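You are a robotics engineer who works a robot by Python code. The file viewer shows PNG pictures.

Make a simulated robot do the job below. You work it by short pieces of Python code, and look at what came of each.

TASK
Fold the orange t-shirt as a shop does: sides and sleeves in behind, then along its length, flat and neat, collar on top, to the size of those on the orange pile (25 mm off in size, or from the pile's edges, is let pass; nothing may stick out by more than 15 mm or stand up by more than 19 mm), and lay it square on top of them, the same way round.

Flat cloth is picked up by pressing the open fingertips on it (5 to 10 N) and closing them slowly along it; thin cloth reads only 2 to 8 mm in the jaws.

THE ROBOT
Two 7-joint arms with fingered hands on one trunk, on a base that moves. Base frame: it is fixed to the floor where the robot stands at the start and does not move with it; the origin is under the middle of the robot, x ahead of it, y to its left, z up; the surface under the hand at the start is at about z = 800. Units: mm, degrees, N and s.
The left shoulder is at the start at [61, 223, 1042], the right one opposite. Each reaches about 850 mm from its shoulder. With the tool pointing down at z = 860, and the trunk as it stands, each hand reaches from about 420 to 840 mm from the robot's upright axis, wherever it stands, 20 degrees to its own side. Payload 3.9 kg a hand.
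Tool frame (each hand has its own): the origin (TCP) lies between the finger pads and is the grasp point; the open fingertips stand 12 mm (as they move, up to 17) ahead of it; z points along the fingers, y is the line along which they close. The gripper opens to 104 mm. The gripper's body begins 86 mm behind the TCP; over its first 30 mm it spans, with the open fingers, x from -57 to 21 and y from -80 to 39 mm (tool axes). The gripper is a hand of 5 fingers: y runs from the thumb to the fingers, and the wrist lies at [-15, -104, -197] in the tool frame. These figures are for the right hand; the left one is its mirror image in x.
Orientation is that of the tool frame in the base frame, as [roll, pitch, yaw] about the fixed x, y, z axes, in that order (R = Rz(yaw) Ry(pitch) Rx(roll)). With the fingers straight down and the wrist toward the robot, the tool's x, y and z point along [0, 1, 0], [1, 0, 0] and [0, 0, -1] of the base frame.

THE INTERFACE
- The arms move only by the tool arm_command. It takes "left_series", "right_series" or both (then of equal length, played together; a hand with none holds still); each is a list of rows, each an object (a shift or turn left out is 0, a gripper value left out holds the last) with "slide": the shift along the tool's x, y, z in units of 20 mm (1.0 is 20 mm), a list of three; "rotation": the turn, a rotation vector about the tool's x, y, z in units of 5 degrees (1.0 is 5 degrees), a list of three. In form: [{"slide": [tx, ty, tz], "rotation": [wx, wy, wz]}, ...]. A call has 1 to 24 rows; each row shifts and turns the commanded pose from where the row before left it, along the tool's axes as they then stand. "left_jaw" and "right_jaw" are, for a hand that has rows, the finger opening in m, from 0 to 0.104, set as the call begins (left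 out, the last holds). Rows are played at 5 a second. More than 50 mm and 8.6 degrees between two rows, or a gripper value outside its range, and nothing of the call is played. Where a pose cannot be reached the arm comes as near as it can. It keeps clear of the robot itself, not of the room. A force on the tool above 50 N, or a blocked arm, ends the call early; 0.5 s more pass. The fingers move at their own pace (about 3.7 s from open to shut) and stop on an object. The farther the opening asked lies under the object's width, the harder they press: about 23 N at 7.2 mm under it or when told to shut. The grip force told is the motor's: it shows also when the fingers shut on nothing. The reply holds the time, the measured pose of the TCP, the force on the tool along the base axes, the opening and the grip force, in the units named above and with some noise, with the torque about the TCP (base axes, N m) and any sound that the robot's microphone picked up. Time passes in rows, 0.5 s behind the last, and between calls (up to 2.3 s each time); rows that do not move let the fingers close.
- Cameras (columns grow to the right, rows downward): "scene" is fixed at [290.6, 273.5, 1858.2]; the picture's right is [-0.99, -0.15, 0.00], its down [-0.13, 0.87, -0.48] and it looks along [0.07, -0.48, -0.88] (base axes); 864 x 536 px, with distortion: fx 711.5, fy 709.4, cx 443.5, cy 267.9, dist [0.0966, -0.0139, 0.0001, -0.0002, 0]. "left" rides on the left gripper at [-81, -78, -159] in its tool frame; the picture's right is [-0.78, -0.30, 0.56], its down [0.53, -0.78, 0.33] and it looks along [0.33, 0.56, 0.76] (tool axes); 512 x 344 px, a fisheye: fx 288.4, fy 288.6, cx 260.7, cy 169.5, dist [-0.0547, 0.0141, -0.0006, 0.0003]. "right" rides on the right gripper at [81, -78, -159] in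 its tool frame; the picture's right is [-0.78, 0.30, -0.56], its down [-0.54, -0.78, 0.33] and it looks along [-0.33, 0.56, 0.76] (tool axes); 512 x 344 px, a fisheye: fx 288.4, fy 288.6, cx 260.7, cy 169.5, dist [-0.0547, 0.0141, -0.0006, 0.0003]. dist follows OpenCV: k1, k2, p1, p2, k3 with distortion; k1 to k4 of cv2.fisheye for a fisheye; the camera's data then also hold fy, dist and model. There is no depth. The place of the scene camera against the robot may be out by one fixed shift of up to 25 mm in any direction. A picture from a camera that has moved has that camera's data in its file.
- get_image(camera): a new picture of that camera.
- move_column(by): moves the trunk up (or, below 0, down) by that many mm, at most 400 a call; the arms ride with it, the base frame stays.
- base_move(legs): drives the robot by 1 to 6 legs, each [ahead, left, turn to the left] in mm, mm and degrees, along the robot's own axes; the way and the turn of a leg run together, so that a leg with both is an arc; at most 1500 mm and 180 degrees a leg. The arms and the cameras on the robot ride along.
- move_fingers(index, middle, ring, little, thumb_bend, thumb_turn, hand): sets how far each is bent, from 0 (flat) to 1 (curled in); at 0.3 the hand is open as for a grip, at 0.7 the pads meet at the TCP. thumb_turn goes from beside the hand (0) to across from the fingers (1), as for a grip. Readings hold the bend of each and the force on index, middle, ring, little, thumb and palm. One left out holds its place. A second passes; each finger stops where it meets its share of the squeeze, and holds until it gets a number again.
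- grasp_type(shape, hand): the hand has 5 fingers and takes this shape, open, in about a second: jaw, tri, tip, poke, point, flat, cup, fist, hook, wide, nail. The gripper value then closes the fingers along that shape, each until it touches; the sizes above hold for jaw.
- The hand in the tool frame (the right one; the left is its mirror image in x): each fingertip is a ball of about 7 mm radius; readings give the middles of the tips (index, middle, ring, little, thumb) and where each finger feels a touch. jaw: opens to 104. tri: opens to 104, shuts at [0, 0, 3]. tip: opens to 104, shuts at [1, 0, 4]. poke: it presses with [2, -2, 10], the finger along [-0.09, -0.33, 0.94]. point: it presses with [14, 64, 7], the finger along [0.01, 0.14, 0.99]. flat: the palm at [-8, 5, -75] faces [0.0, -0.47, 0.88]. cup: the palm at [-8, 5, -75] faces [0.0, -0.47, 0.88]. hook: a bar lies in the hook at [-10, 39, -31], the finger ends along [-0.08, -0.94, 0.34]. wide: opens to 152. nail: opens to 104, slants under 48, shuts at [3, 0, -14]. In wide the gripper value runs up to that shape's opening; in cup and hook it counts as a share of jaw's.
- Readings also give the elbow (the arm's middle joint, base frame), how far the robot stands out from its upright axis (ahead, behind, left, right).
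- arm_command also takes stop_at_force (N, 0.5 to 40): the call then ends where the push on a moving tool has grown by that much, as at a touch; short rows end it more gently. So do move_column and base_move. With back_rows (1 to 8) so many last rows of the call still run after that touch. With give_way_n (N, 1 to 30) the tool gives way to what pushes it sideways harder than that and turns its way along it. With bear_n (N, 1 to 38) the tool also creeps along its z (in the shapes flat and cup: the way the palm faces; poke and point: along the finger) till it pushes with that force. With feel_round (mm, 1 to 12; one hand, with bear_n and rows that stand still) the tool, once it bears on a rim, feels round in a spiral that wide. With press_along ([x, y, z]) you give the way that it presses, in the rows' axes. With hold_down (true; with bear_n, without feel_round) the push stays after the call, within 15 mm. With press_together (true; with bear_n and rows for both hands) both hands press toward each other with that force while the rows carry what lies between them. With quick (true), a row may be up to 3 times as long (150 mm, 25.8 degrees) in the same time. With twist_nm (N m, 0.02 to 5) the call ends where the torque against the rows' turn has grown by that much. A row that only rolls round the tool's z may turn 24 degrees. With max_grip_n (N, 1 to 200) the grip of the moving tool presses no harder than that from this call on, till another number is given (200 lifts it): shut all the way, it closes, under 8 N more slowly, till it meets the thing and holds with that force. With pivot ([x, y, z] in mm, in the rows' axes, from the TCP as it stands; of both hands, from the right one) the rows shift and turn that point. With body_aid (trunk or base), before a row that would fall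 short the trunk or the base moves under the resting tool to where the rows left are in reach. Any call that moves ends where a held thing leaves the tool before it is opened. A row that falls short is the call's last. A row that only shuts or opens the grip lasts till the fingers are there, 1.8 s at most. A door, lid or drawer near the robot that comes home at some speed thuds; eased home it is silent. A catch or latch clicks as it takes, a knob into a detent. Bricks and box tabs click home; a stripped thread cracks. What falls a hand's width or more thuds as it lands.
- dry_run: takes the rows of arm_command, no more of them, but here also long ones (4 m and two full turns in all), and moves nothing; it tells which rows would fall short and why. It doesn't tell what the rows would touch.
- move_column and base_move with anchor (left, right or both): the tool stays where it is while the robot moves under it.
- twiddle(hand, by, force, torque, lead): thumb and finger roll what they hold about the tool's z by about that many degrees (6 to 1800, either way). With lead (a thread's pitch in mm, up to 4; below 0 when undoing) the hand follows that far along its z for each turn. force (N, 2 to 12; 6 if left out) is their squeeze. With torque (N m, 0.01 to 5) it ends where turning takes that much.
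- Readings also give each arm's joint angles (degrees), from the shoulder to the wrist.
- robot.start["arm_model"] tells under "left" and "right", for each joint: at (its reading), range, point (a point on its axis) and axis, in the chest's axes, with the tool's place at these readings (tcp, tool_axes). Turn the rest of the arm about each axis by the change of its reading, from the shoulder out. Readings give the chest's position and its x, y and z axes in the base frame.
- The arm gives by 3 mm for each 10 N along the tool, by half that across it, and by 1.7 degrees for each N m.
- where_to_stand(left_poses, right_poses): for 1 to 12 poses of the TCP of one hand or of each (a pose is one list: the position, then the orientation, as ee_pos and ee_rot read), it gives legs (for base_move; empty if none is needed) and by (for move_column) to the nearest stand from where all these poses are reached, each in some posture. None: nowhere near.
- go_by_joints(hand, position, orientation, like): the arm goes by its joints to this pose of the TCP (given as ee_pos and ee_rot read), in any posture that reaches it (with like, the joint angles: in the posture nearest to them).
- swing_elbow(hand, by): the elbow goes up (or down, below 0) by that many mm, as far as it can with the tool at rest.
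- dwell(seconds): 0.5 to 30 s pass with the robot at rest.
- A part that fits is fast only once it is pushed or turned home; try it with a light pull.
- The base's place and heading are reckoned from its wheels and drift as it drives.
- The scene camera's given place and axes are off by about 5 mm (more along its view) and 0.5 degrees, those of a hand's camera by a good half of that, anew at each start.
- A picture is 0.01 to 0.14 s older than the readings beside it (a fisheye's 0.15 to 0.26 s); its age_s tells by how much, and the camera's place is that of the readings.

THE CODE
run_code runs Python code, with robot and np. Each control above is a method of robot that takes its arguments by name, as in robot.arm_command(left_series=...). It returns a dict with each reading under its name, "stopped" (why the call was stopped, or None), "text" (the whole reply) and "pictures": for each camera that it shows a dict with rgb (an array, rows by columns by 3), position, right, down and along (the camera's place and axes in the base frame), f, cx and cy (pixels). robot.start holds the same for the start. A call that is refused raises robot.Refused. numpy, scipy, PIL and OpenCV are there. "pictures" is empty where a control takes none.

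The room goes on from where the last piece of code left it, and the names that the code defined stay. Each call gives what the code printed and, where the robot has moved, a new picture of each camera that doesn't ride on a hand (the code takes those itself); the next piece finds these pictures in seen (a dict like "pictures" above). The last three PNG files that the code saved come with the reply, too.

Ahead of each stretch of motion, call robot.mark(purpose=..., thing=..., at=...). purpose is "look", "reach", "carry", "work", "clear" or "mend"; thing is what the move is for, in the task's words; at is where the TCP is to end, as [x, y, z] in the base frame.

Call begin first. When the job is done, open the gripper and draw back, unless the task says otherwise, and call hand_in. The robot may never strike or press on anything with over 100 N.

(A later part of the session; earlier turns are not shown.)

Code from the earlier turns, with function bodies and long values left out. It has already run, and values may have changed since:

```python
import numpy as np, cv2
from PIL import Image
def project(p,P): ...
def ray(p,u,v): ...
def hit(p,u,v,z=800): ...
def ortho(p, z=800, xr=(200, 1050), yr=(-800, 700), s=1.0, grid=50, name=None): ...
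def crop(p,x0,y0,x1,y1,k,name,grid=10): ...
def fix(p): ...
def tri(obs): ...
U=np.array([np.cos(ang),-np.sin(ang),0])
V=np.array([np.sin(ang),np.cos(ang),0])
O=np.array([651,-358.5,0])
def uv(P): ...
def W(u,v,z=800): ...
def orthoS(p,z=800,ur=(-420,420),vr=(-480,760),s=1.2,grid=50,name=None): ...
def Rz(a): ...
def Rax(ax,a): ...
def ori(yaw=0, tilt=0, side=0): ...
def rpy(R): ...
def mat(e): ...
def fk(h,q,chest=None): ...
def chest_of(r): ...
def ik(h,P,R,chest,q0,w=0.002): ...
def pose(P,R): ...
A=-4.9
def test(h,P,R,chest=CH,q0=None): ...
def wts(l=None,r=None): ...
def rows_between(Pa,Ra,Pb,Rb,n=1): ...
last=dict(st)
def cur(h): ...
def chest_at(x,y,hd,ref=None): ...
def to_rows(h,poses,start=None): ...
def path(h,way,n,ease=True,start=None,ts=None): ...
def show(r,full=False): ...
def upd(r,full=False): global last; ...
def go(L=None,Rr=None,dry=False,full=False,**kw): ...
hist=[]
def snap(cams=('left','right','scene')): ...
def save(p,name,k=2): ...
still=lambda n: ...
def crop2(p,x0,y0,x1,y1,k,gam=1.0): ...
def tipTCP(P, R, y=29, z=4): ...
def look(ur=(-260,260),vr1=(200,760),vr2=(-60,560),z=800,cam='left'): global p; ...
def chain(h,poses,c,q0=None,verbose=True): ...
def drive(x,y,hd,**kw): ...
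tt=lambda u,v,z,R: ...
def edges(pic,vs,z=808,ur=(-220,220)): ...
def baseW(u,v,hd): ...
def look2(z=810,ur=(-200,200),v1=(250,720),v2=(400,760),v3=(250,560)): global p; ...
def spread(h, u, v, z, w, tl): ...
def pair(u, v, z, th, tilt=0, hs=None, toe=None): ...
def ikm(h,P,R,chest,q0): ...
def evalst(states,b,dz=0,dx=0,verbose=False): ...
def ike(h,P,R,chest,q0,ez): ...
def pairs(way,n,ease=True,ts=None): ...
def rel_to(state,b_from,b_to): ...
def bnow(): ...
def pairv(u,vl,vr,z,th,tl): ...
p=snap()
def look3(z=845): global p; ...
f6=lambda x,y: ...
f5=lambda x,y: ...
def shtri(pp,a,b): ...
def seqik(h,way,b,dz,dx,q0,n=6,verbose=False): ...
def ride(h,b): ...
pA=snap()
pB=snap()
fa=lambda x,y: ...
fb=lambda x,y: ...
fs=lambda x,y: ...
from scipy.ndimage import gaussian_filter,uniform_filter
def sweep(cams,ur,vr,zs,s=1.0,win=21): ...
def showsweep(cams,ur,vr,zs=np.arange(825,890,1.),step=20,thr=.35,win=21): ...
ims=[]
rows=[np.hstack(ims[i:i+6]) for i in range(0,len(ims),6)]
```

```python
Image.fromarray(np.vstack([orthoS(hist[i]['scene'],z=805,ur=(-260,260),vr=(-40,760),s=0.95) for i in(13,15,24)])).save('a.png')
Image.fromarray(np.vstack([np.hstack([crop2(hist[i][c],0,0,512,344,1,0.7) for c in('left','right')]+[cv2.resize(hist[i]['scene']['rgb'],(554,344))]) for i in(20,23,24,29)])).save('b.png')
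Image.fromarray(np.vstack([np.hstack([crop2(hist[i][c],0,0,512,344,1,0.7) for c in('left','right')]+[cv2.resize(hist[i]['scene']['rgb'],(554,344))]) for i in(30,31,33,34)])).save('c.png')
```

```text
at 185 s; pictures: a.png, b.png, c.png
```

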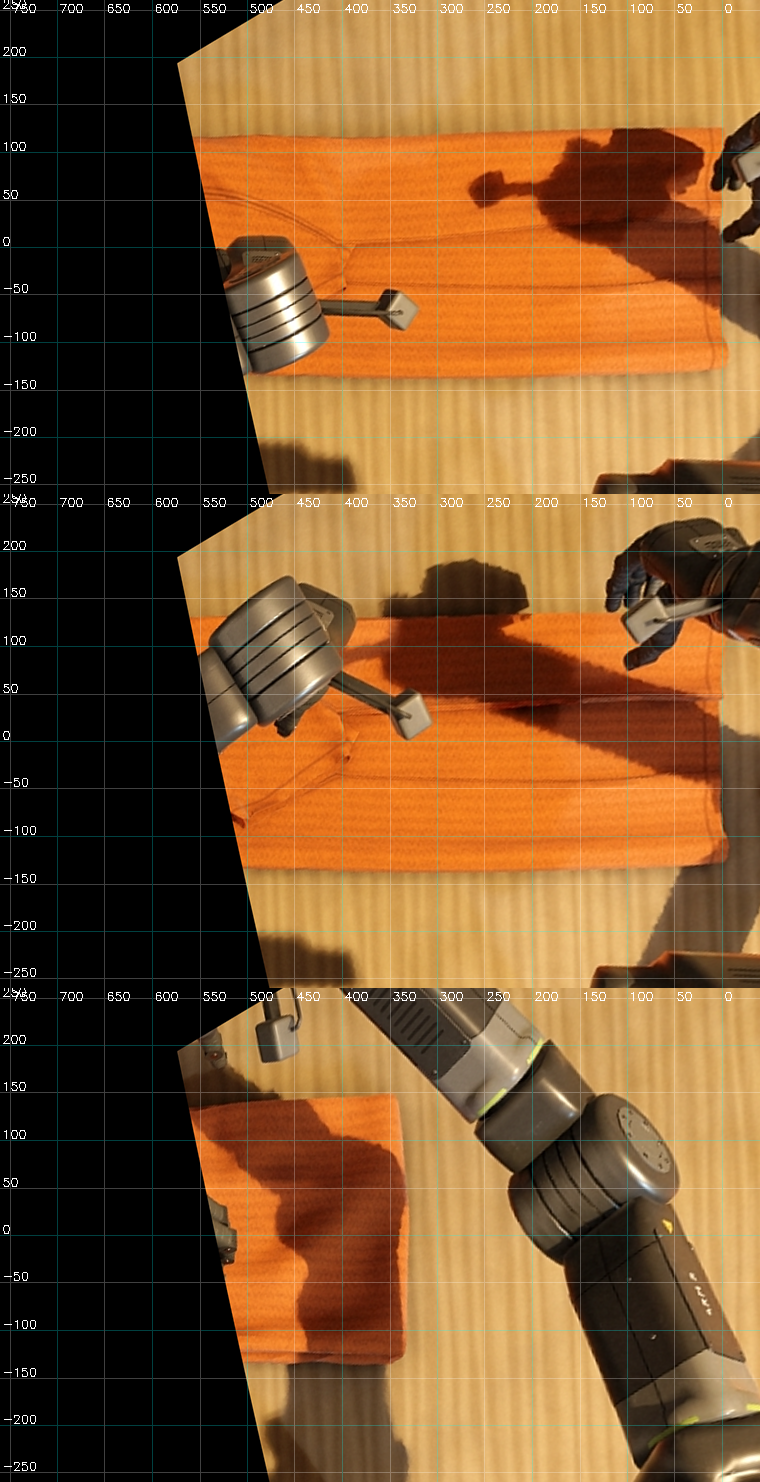

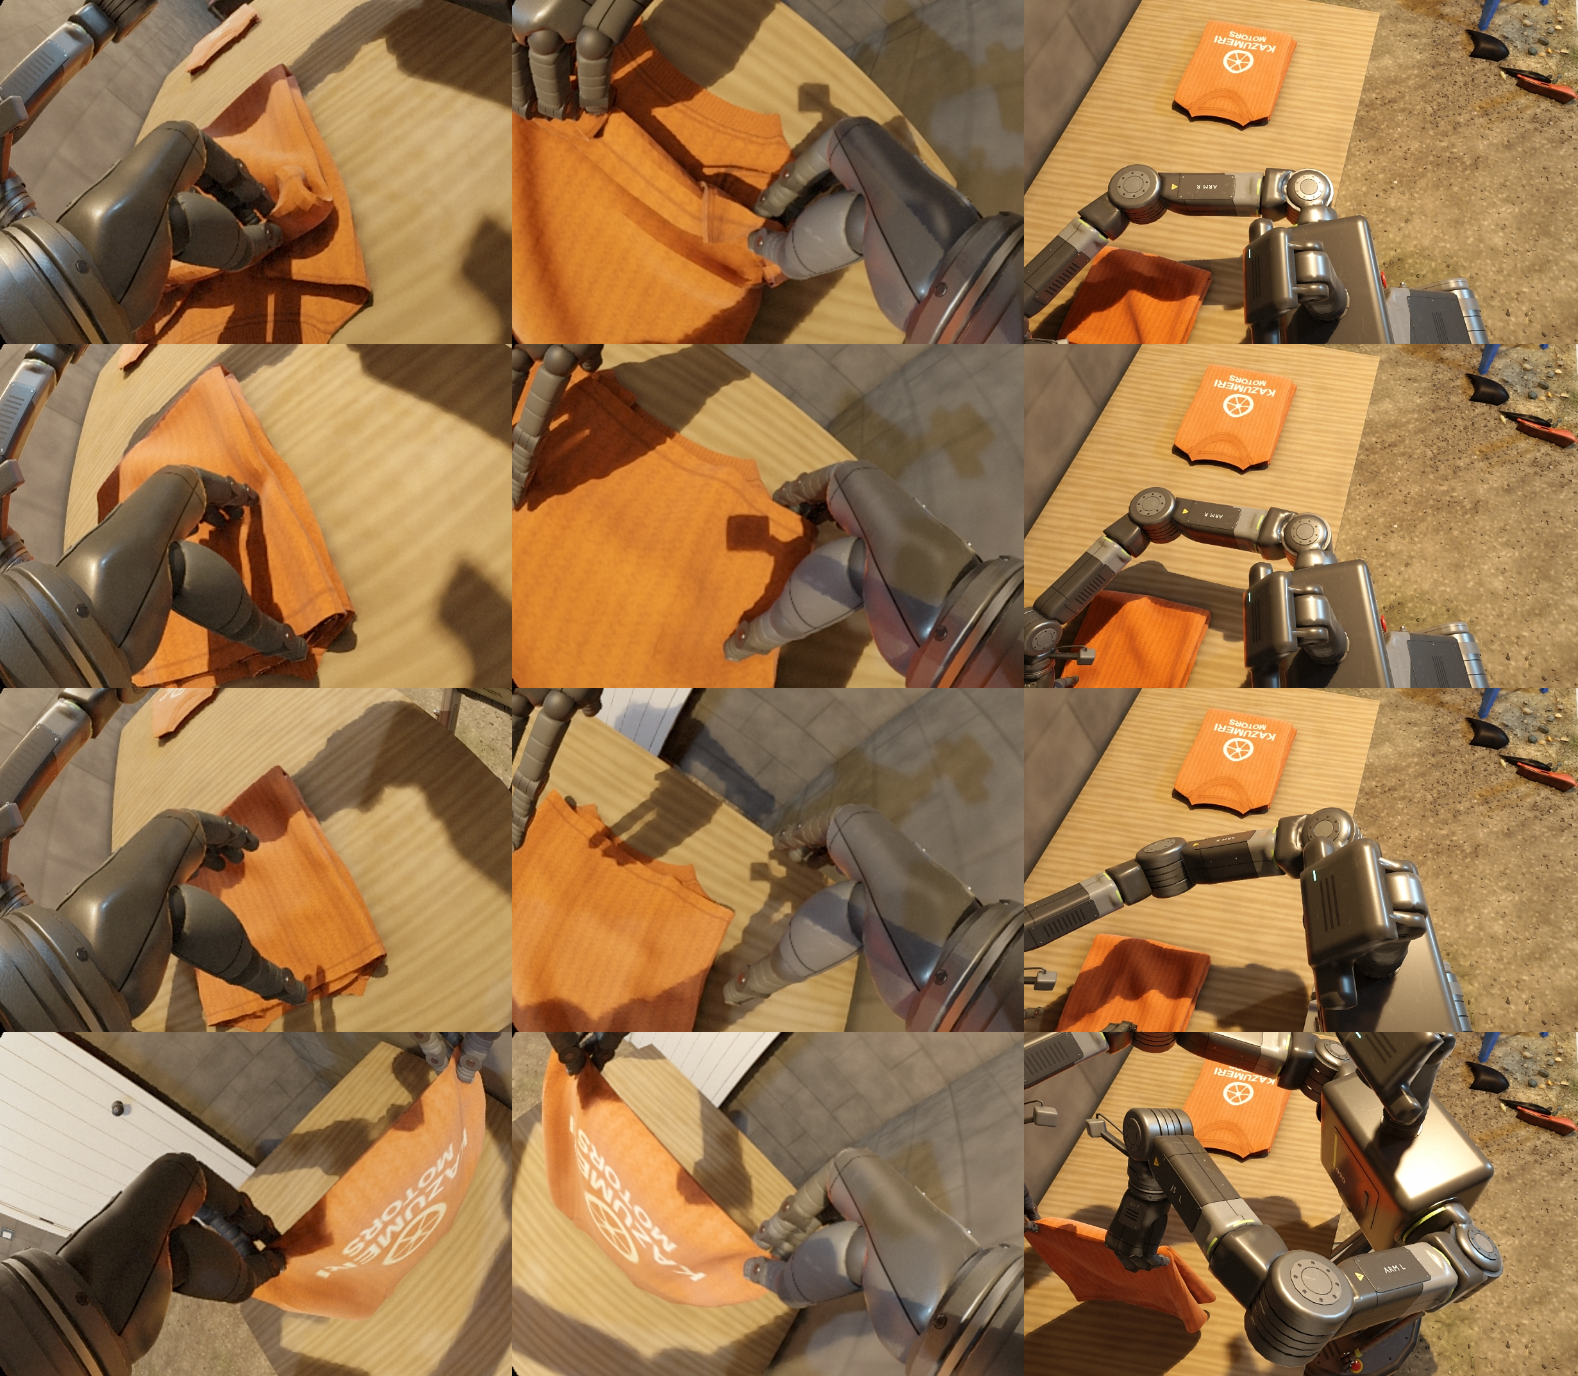

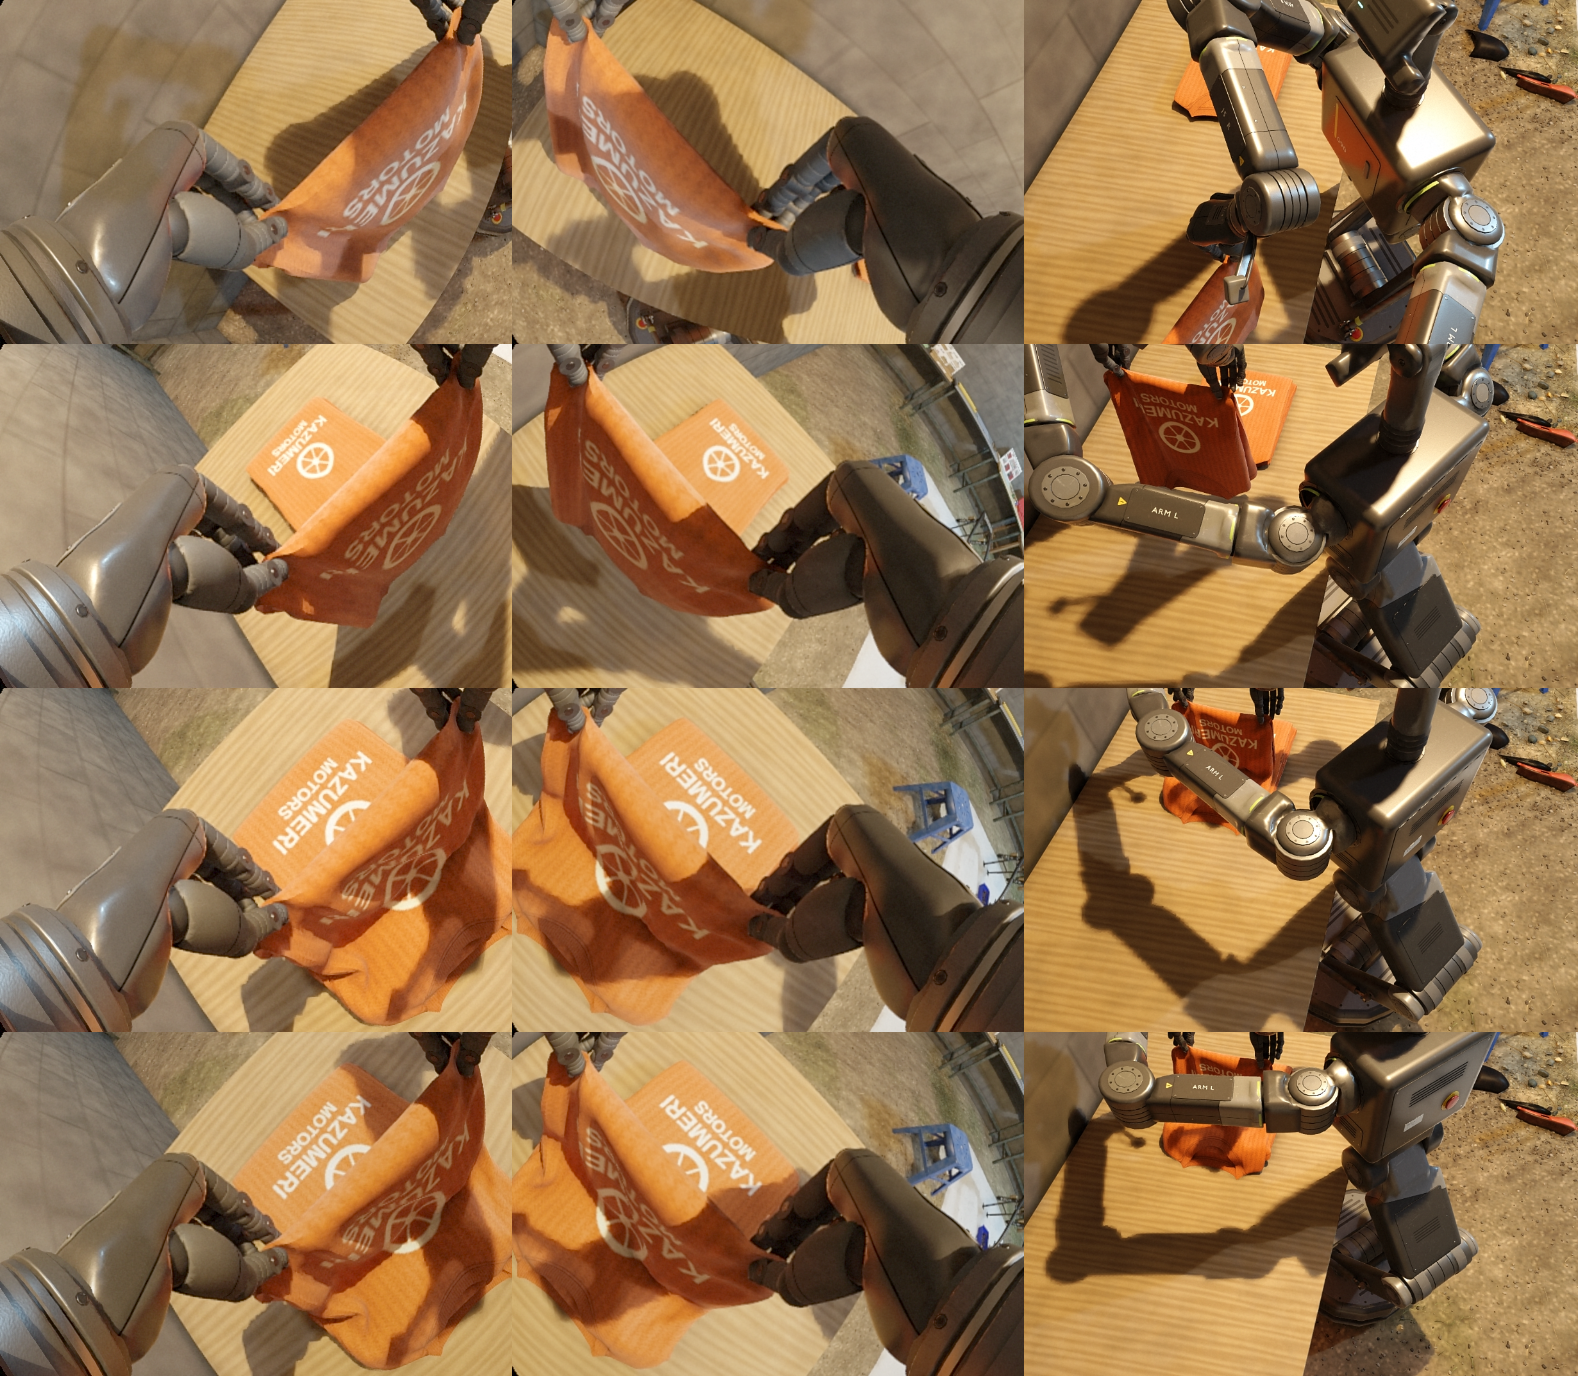

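```python
def camview(h,P,R):
    c=dict(pB[h]);s=-1 if h=='left' else 1
    P0,R0_=cur(h)
    for k in('right','down','along'): c[k]=R@R0_.T@np.array(pB[h][k])
    c['position']=P+R@R0_.T@(np.array(pB[h]['position'])-P0);return c
for (u,v,z,yw,tl) in[(235,-30,850,-80,40),(225,-20,850,-85,35),(215,-10,845,-80,30),(225,-20,850,-75,45)]:
    c=camview('left',W(u,v,z),ori(A+yw,tl))
    print((u,v,z,yw,tl),uv(c['position']),project(c,[W(150,-100,830),W(60,-100,850),W(140,-100,880),W(-150,-100,850),W(120,-400,870)]).round().tolist())
for b in[(-462,-100,0),(-462,-70,-8),(-462,-50,-15),(-462,-20,-15)]:
  for dz,dx in[(-100,30),(-150,43)]:
    s0=ride('right',b);s1=ride('left',b)
    wf=[s0,(W(145,-115,850),ori(A,0)),(W(65,-115,855),ori(A,0)),(W(65,-40,855),ori(A,0))]
    wl=[s1,(W(225,-20,850),ori(A-82,35))]
    print(b,dz,uv(s0[0]),uv(s1[0]),seqik('right',wf,b,dz,dx,last['right_joint angles'],3),seqik('left',wl,b,dz,dx,last['left_joint angles'],3,verbose=True))
```

```text
(235, -30, 850, -80, 40) [127.  116.9 922.5] [[382.0, 143.0], [460.0, 67.0], [360.0, 84.0], [591.0, -19.0], [361.0, 51.0]]
(225, -20, 850, -85, 35) [130.8 128.9 936.5] [[359.0, 139.0], [431.0, 66.0], [337.0, 85.0], [557.0, -16.0], [331.0, 48.0]]
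(215, -10, 845, -80, 30) [109.6 122.1 944.8] [[349.0, 127.0], [425.0, 58.0], [327.0, 76.0], [567.0, -22.0], [330.0, 25.0]]
(225, -20, 850, -75, 45) [103.2 122.5 908. ] [[382.0, 149.0], [460.0, 74.0], [359.0, 91.0], [604.0, -20.0], [381.0, 58.0]]
left [225. -20. 850.] [ 75.  12. -71.  15. 145. -74. -98.] 11.3 0 [-100.  172. 1020.]
(-462, -100, 0) -100 [-21.6 -77.7 928.4] [ 53.5 376.9 895.4] 23 -11
left [225. -20. 850.] [ 77.  16. -64.  25. 137. -75. -89.] 0.0 10 [-89. 196. 981.]
(-462, -100, 0) -150 [-21.6 -77.7 928.4] [ 53.5 376.9 895.4] 20 10
left [225. -20. 850.] [ 69.  25. -63.  33. 138. -68. -91.] 0.0 18 [-83. 228. 998.]
(-462, -70, -8) -100 [ -22.7 -109.2  928.4] [114.8 330.5 895.4] 23 18
left [225. -20. 850.] [ 70.  32. -62.  48. 136. -64. -81.] 0.0 28 [-79. 262. 960.]
(-462, -70, -8) -150 [ -22.7 -109.2  928.4] [114.8 330.5 895.4] 21 28
left [225. -20. 850.] [ 64.  38. -61.  49. 139. -60. -86.] 0.0 25 [-74. 273. 989.]
(-462, -50, -15) -100 [ -30.8 -142.5  928.4] [159.3 277.2 895.4] 22 25
left [225. -20. 850.] [ 66.  44. -61.  59. 137. -58. -77.] 0.0 27 [-67. 296. 956.]
(-462, -50, -15) -150 [ -30.8 -142.5  928.4] [159.3 277.2 895.4] 22 27
left [225. -20. 850.] [ 65.  35. -62.  49. 138. -57. -85.] 0.0 26 [-68. 288. 987.]
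(-462, -20, -15) -100 [ -30.8 -112.5  928.4] [159.3 307.2 895.4] 26 26
left [225. -20. 850.] [ 67.  41. -62.  60. 136. -55. -76.] 0.0 28 [-60. 311. 955.]
(-462, -20, -15) -150 [ -30.8 -112.5  928.4] [159.3 307.2 895.4] 22 28
at 185 s; pictures: none, as the robot has not moved
```

```python
robot.mark(purpose='mend',thing='far side fold of the orange t-shirt, slid out at the collar end',at=[float(x) for x in W(150,-115,850)])
r=drive(*baseW(-462,-50,-15));print(bnow())
pC=snap()
r=upd(robot.move_column(by=-100,anchor='both'))
r=upd(robot.grasp_type(shape='hook',hand='right'));print(r['text'])
pD=snap()
Image.fromarray(np.hstack([crop2(pD[c],0,0,512,344,2,0.7) for c in('left','right')])).resize((1800,605)).save('a.png')
```

```text
t 187.6 stopped None base [185.0, -376.5, -20.1]
left uvz [158.6 272.8 895.3] rot [-170.0, 0.0, 5.1] F [-0.1, -0.2, 0.0] w 32.7 grip 0.0 ff [0.0, 0.1, 0.1, 0.0, 0.1, 0.1] q [76.5, 57.9, -82.6, 51.3, 113.6, -73.7, -77.5]
right uvz [ -32.9 -146.1  928.6] rot [-170.3, -2.4, 34.7] F [-0.2, 0.2, -0.5] w 33.4 grip 0.0 ff [0.0, 0.0, 0.1, 0.0, 0.1, 0.1] q [91.8, 8.5, -101.9, 97.6, 65.4, -92.2, 126.7]
(np.float64(-462.8), np.float64(-57.7), -15.200000000000001)
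t 189.8 stopped None base [185.1, -376.4, -20.1]
left uvz [158.4 271.8 895.7] rot [-170.0, -0.1, 5.1] F [0.0, 0.2, -0.4] w 32.7 grip 0.0 ff [0.0, 0.1, 0.0, 0.1, 0.1, 0.0] q [91.2, 65.5, -80.0, 63.4, 110.4, -83.4, -67.6]
right uvz [ -32.6 -146.6  929.3] rot [-170.3, -2.4, 34.7] F [-0.3, 0.1, -0.4] w 33.4 grip 0.1 ff [0.0, 0.0, 0.1, 0.1, 0.1, 0.1] q [105.1, 9.9, -91.9, 103.1, 75.3, -102.3, 126.4]
t 191.4 stopped None base [185.1, -376.4, -20.1]
left uvz [158.3 272.4 895.8] rot [-170.0, 0.0, 5.0] F [-0.2, 0.3, -0.1] w 32.7 grip 0.1 ff [0.0, 0.0, 0.1, 0.0, 0.1, 0.1] q [91.2, 65.5, -79.9, 63.3, 110.4, -83.4, -67.7]
right uvz [ -32.6 -146.6  928.8] rot [-170.2, -2.4, 34.7] F [-0.2, 0.4, -0.3] w 39.9 grip 0.0 ff [0.1, 0.1, 0.0, 0.1, 0.0, 0.0] q [105.1, 9.9, -91.9, 103.1, 75.3, -102.3, 126.4]
t: 191.4
left_ee_pos: [832.0, -100.6, 895.8]
left_ee_rot: [-170.0, 0.0, 5.0]
left_ft_force: [-0.2, 0.3, -0.1]
left_torque: [-0.06, -0.03, 0.02]
left_width: 32.7
left_finger_force: 0.1
left_shape: jaw
left_bend: [0.58, 0.58, 0.58, 0.58, 0.58, 1.0]
left_finger forces: [0.0, 0.0, 0.1, 0.0, 0.1, 0.1]
left_fingertips: [[-6.2, 22.8, 3.2], [10.5, 22.9, 3.9], [26.8, 24.9, 0.2], [42.4, 25.1, -11.9], [0.4, -23.9, 2.8]]
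left_joint angles: [91.2, 65.5, -79.9, 63.3, 110.4, -83.4, -67.7]
left_elbow: [545.0, 41.0, 1091.0]
right_ee_pos: [606.0, -501.8, 928.8]
right_ee_rot: [-170.2, -2.4, 34.7]
right_ft_force: [-0.2, 0.4, -0.3]
right_torque: [-0.04, -0.02, -0.01]
right_width: 39.9
right_finger_force: 0.0
right_shape: hook
right_bend: [0.59, 0.5, 0.54, 0.63, 0.74, 0.16]
right_finger forces: [0.1, 0.1, 0.0, 0.1, 0.0, 0.0]
right_fingertips: [[9.2, 32.8, -15.6], [-11.0, 38.8, -9.2], [-27.7, 34.0, -14.1], [-48.2, 23.7, -28.3], [49.5, 49.6, -41.6]]
right_joint angles: [105.1, 9.9, -91.9, 103.1, 75.3, -102.3, 126.4]
right_elbow: [434.0, -742.0, 1151.0]
trunk travel left (down, up): [-218.0, 173.0]
robot x, y, heading: [185.1, -376.4, -20.1]
stands out: [580.0, 410.0, 600.0, 310.0]
chest position: [187.8, -371.5, 1104.0]
chest axes: [[0.9322, -0.3456, -0.1077], [0.3474, 0.9377, -0.0022], [0.1018, -0.0354, 0.9942]]
at 191 s; pictures: scene, a.png
```

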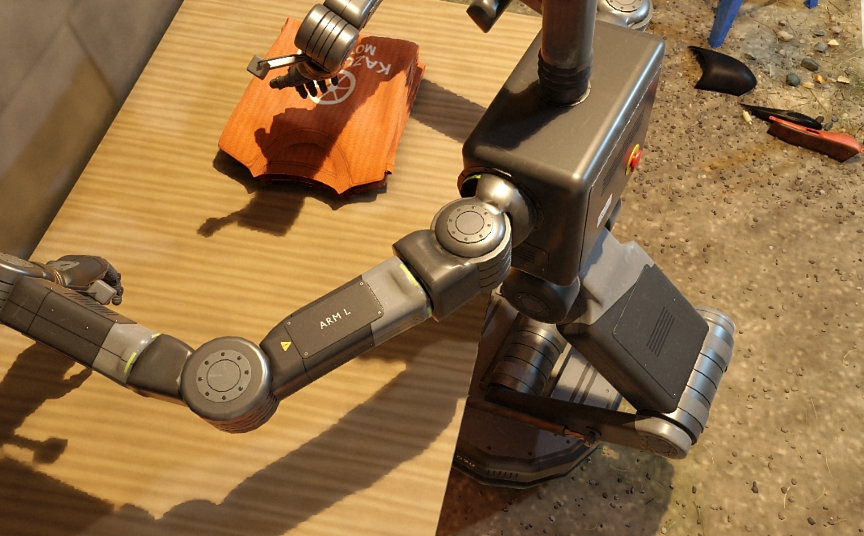

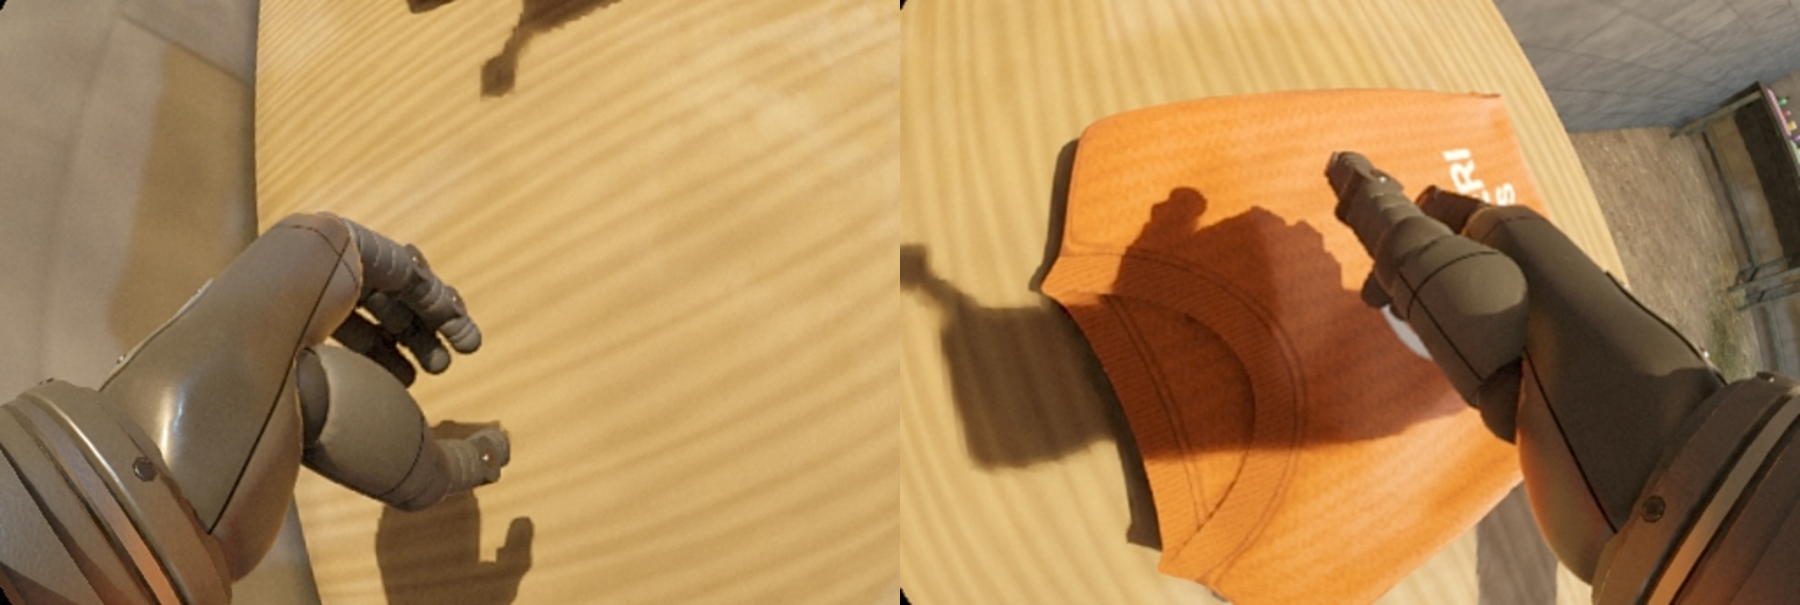

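```python
look3(850)
Image.fromarray(np.hstack([crop2(p['scene'],200,0,440,220,4,0.7),crop2(hist[0]['scene'],200,0,440,220,4,0.7)])).save('a.png')
Image.fromarray(crop2(p['scene'],235,40,350,110,10,0.5)).save('b.png')
RC=ori(A-82,35);RH=ori(A,0)
hk=lambda u,v,z,R=None,tip=(-11,38.8,-9.2):((W(u,v,z)-(RH if R is None else R)@np.array(tip)),RH if R is None else R)
PL=path('left',[(W(205,110,880),ori(A-80,15)),(W(228,-10,850),RC)],14)
PR=path('right',[hk(130,-135,915,ori(A+8,-3)),hk(185,-135,890),hk(190,-135,850)],14)
go(L=PL,Rr=PR,dry=True)
```

```text
every row is in reach
left fingertips at the last pose, as now bent (base frame): [[873.0, -409.0, 860.0], [890.0, -408.0, 859.0], [906.0, -406.0, 863.0], [920.0, -399.0, 873.0], [877.0, -370.0, 833.0]]
right fingertips at the last pose, as now bent (base frame): [[824.0, -489.0, 857.0], [828.0, -509.0, 850.0], [822.0, -525.0, 855.0], [810.0, -545.0, 869.0], [844.0, -450.0, 883.0]]
at 191 s; pictures: scene, c.png, a.png, b.png
```

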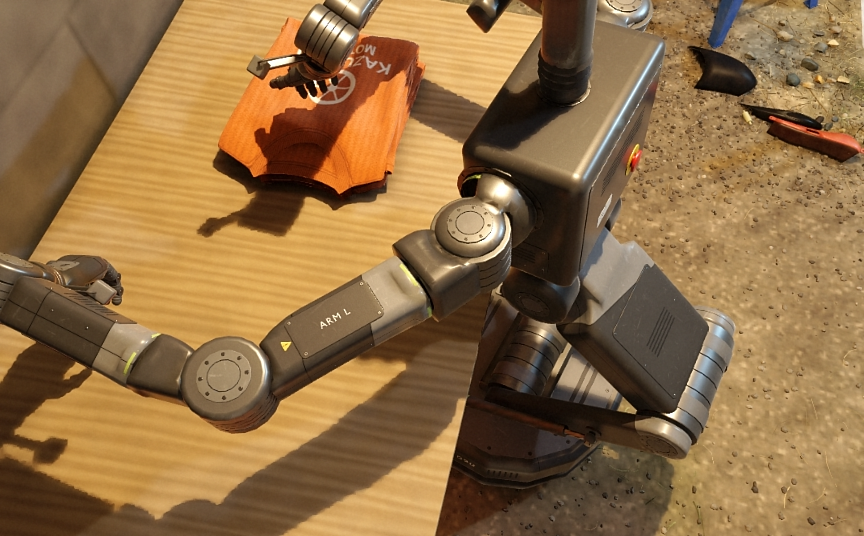

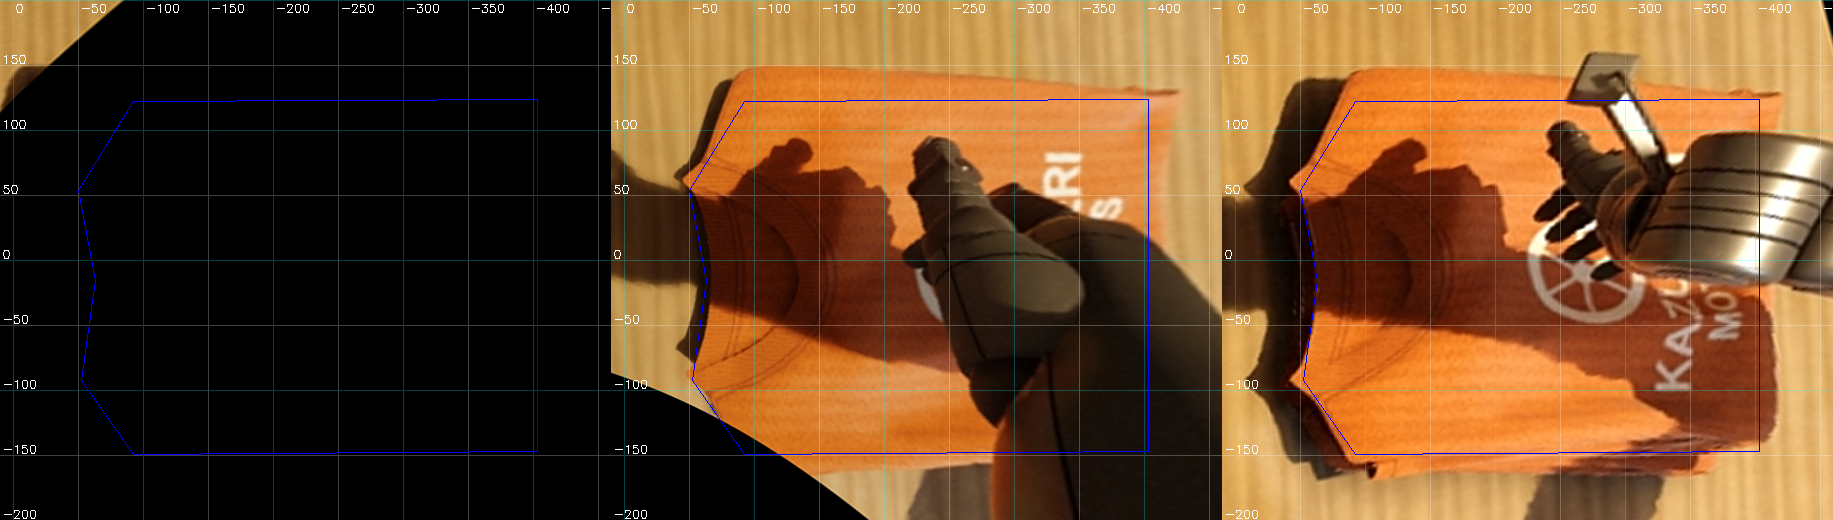

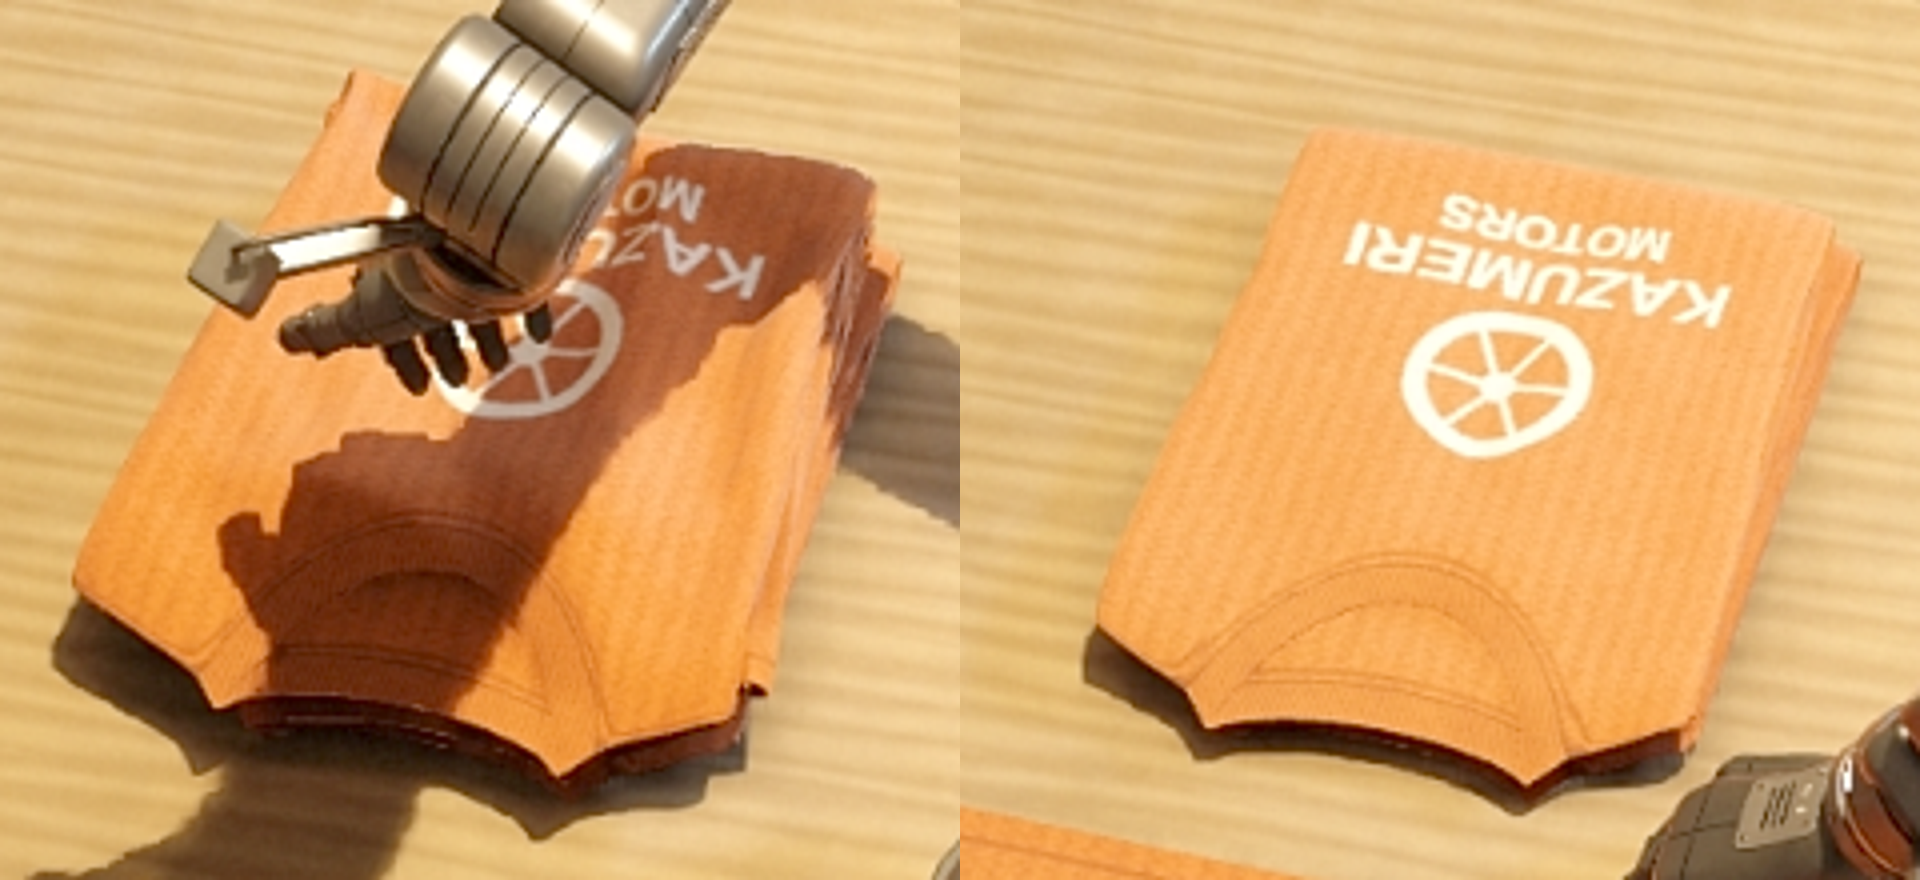

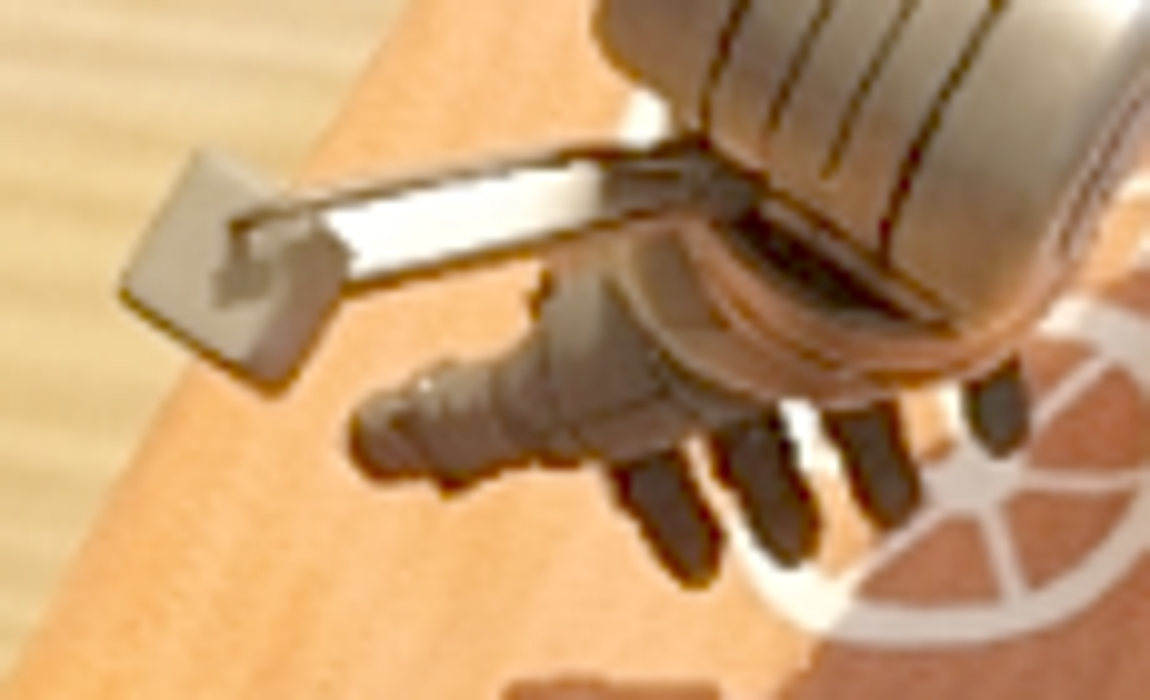

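```python
PL=path('left',[(W(205,110,880),ori(A-80,15)),(W(230,-5,850),RC)],16)
PR=path('right',[hk(130,-140,918,ori(A-15,-3)),hk(182,-135,892,ori(A-3,0)),hk(188,-135,848)],16)
go(L=PL,Rr=PR,dry=True)
robot.mark(purpose='mend',thing='far side fold of the orange t-shirt',at=[float(x) for x in PR[-1][0]])
go(L=PL,Rr=PR)
p=snap()
Image.fromarray(np.hstack([crop2(p[c],0,0,512,344,2,0.7) for c in('left','right')])).resize((1800,605)).save('a.png')
Image.fromarray(crop2(p['left'],250,0,512,200,6,0.5)).save('b.png')
```

```text
every row is in reach
left fingertips at the last pose, as now bent (base frame): [[875.0, -404.0, 860.0], [892.0, -403.0, 859.0], [908.0, -401.0, 863.0], [923.0, -394.0, 874.0], [879.0, -365.0, 833.0]]
right fingertips at the last pose, as now bent (base frame): [[822.0, -489.0, 855.0], [826.0, -509.0, 848.0], [820.0, -525.0, 853.0], [808.0, -544.0, 867.0], [841.0, -450.0, 881.0]]
t 195.3 stopped None base [185.1, -376.4, -20.1]
left uvz [230.2  -4.9 849.4] rot [145.1, -0.2, 3.4] F [-0.5, 0.0, 0.8] w 32.7 grip 0.0 ff [0.0, 0.1, 0.0, 0.1, 0.0, 0.0] q [70.3, 38.4, -60.5, 45.0, 139.5, -63.3, -87.3]
right uvz [ 148.7 -124.   839.1] rot [-179.8, 0.3, 85.1] F [0.4, 0.0, -0.1] w 39.9 grip 0.1 ff [0.0, 0.1, 0.0, 0.0, 0.0, 0.0] q [94.7, 1.4, -99.4, 67.2, 59.7, -59.6, 61.7]
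at 195 s; pictures: scene, a.png, b.png
```

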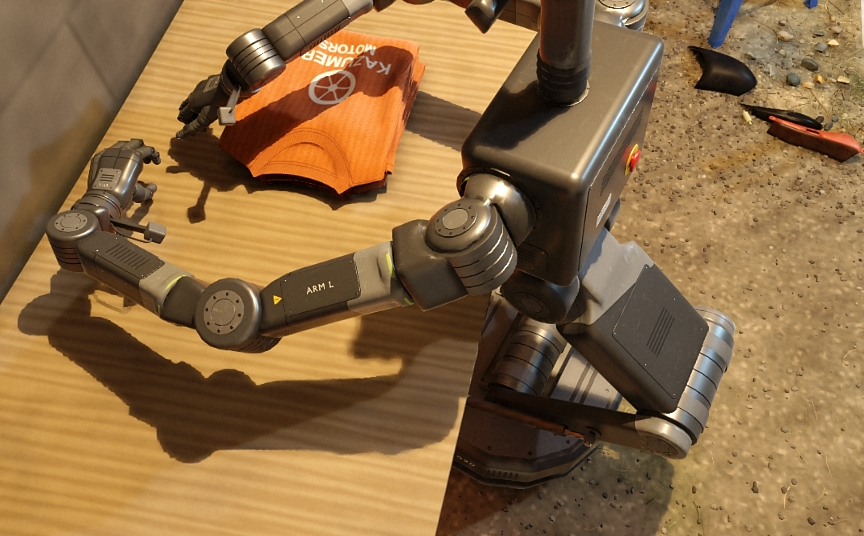

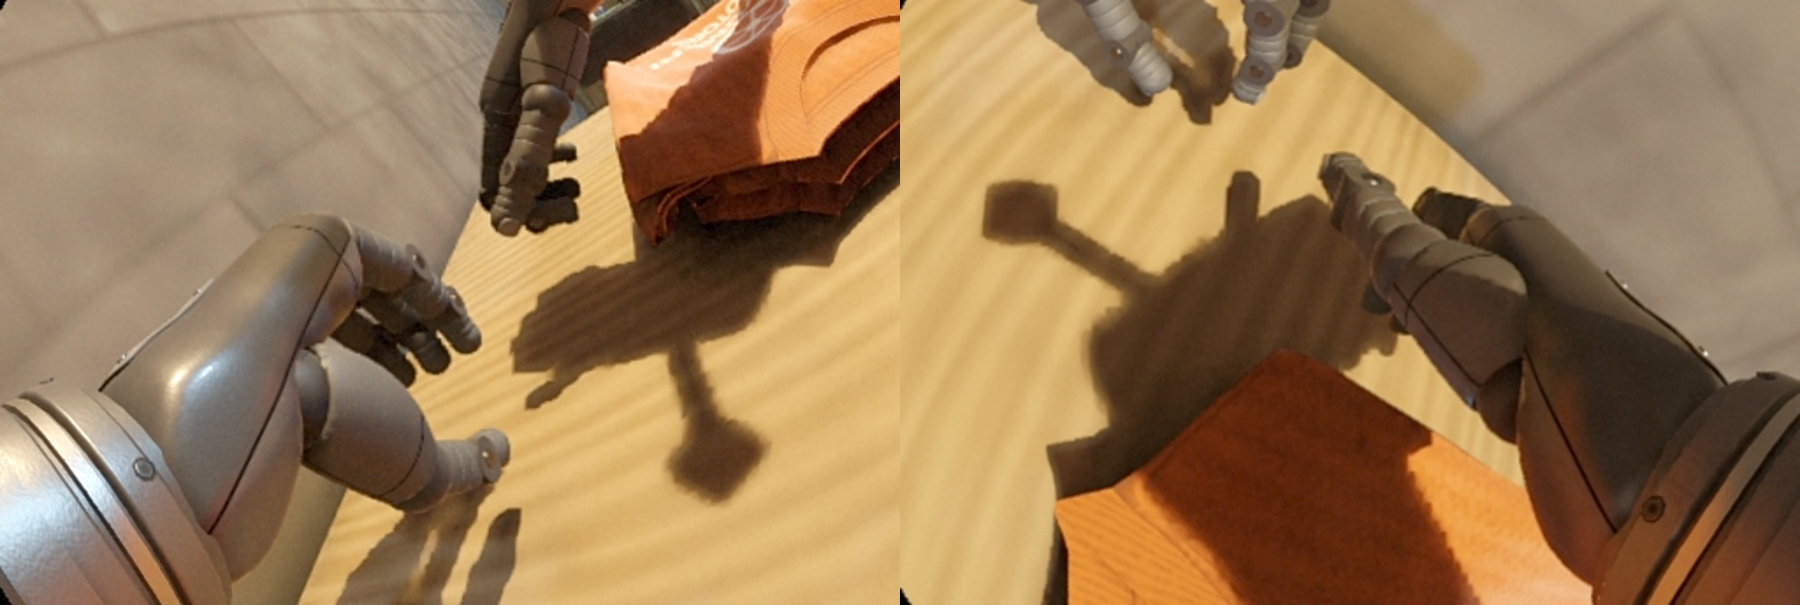

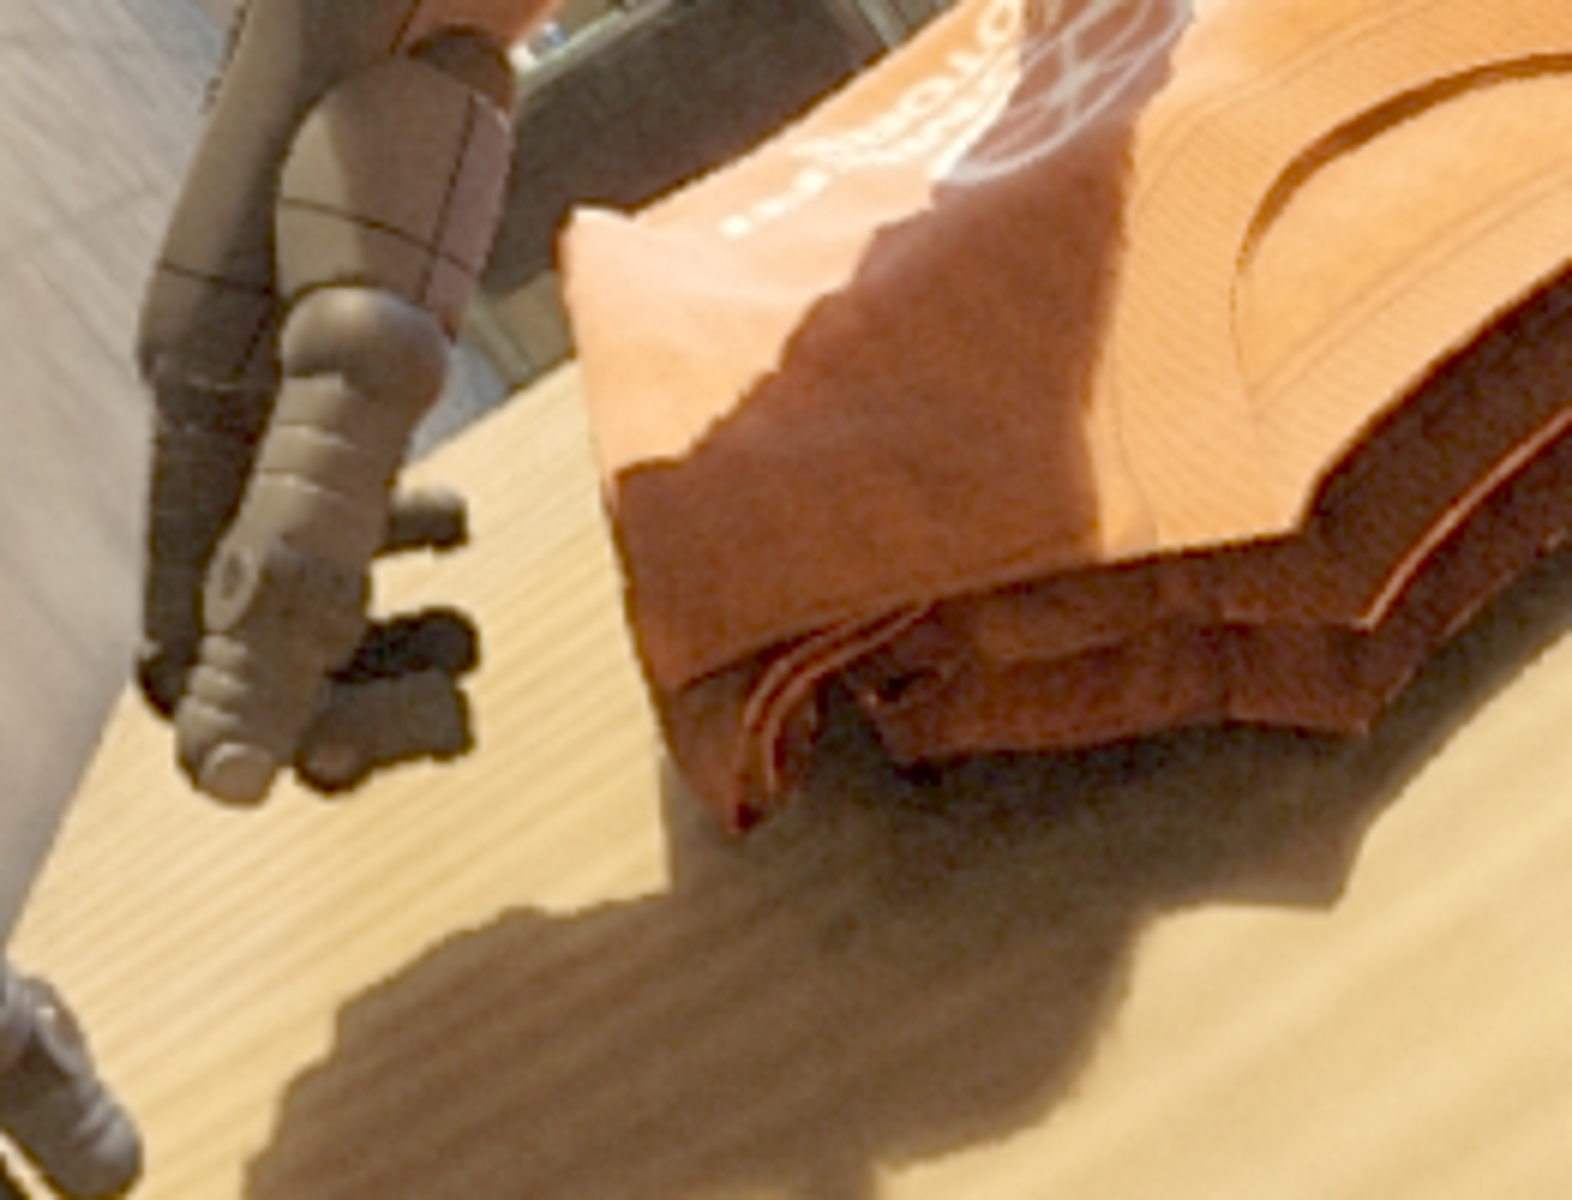

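```python
def avg(cam,n=6):
    ps_=[robot.get_image(camera=cam)['pictures'][cam] for _ in range(n)]
    q=dict(ps_[-1]);q['rgb']=np.mean([x['rgb'].astype(np.float32) for x in ps_],0).astype(np.float32);return q
def endview(q,v=-100,ur=(20,220),zr=(795,905),s=8,gam=0.5,grid=10,name=None,marks=None):
    Wd=int((ur[1]-ur[0])*s);H=int((zr[1]-zr[0])*s)
    cc,rr=np.meshgrid(np.arange(Wd),np.arange(H));uu=(ur[1]-cc/s).ravel();zz=(zr[1]-rr/s).ravel()
    P=O+uu[:,None]*U+v*V+zz[:,None]*np.array([0,0,1.])
    m=project(fix(q),P).astype(np.float32)
    im=cv2.remap(np.asarray(q['rgb'],np.float32),m[:,0].reshape(H,Wd),m[:,1].reshape(H,Wd),cv2.INTER_CUBIC)
    im=np.ascontiguousarray((np.clip(im/255,0,1)**gam*255).astype(np.uint8))
    for u in range(int(np.ceil(ur[0]/grid)*grid),ur[1],grid):
        for z in range(int(np.ceil(zr[0]/grid)*grid),zr[1],grid):
            cv2.circle(im,(int((ur[1]-u)*s),int((zr[1]-z)*s)),1,(0,255,255),-1)
        if u%20==0: cv2.putText(im,str(u),(int((ur[1]-u)*s)-12,14),0,.5,(255,255,255),1)
    for z in range(int(np.ceil(zr[0]/grid)*grid),zr[1],grid): cv2.putText(im,str(z),(2,int((zr[1]-z)*s)+5),0,.5,(255,255,255),1)
    if name: Image.fromarray(im).save(name)
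    return im
qa=avg('left');endview(qa,name='a.png');print(uv(qa['position']))
X,e=tri([(qa,250+742/6,832/6),fa(1140,1252)]);print(uv(X),e)
X,e=tri([(qa,250+672/6,695/6),fa(1205,1280)]);print(uv(X),e)
X,e=tri([(qa,250+575/6,212/6),fa(68,120)]);print(uv(X),e)
print(robot.dwell.__doc__ if 0 else '')
```

```text
[127.6 137.3 936.3]
[149.  -96.8 819.7] [array([ 0.3, -0.3]), array([-0.3,  0.4])]
[146.5 -90.4 846.7] [array([ 0.2, -0.2]), array([-0.2,  0.3])]
[ 113.4 -399.7  873. ] [array([-1.6,  1.8]), array([ 2.1, -3.4])]
at 195 s; pictures: a.png
```

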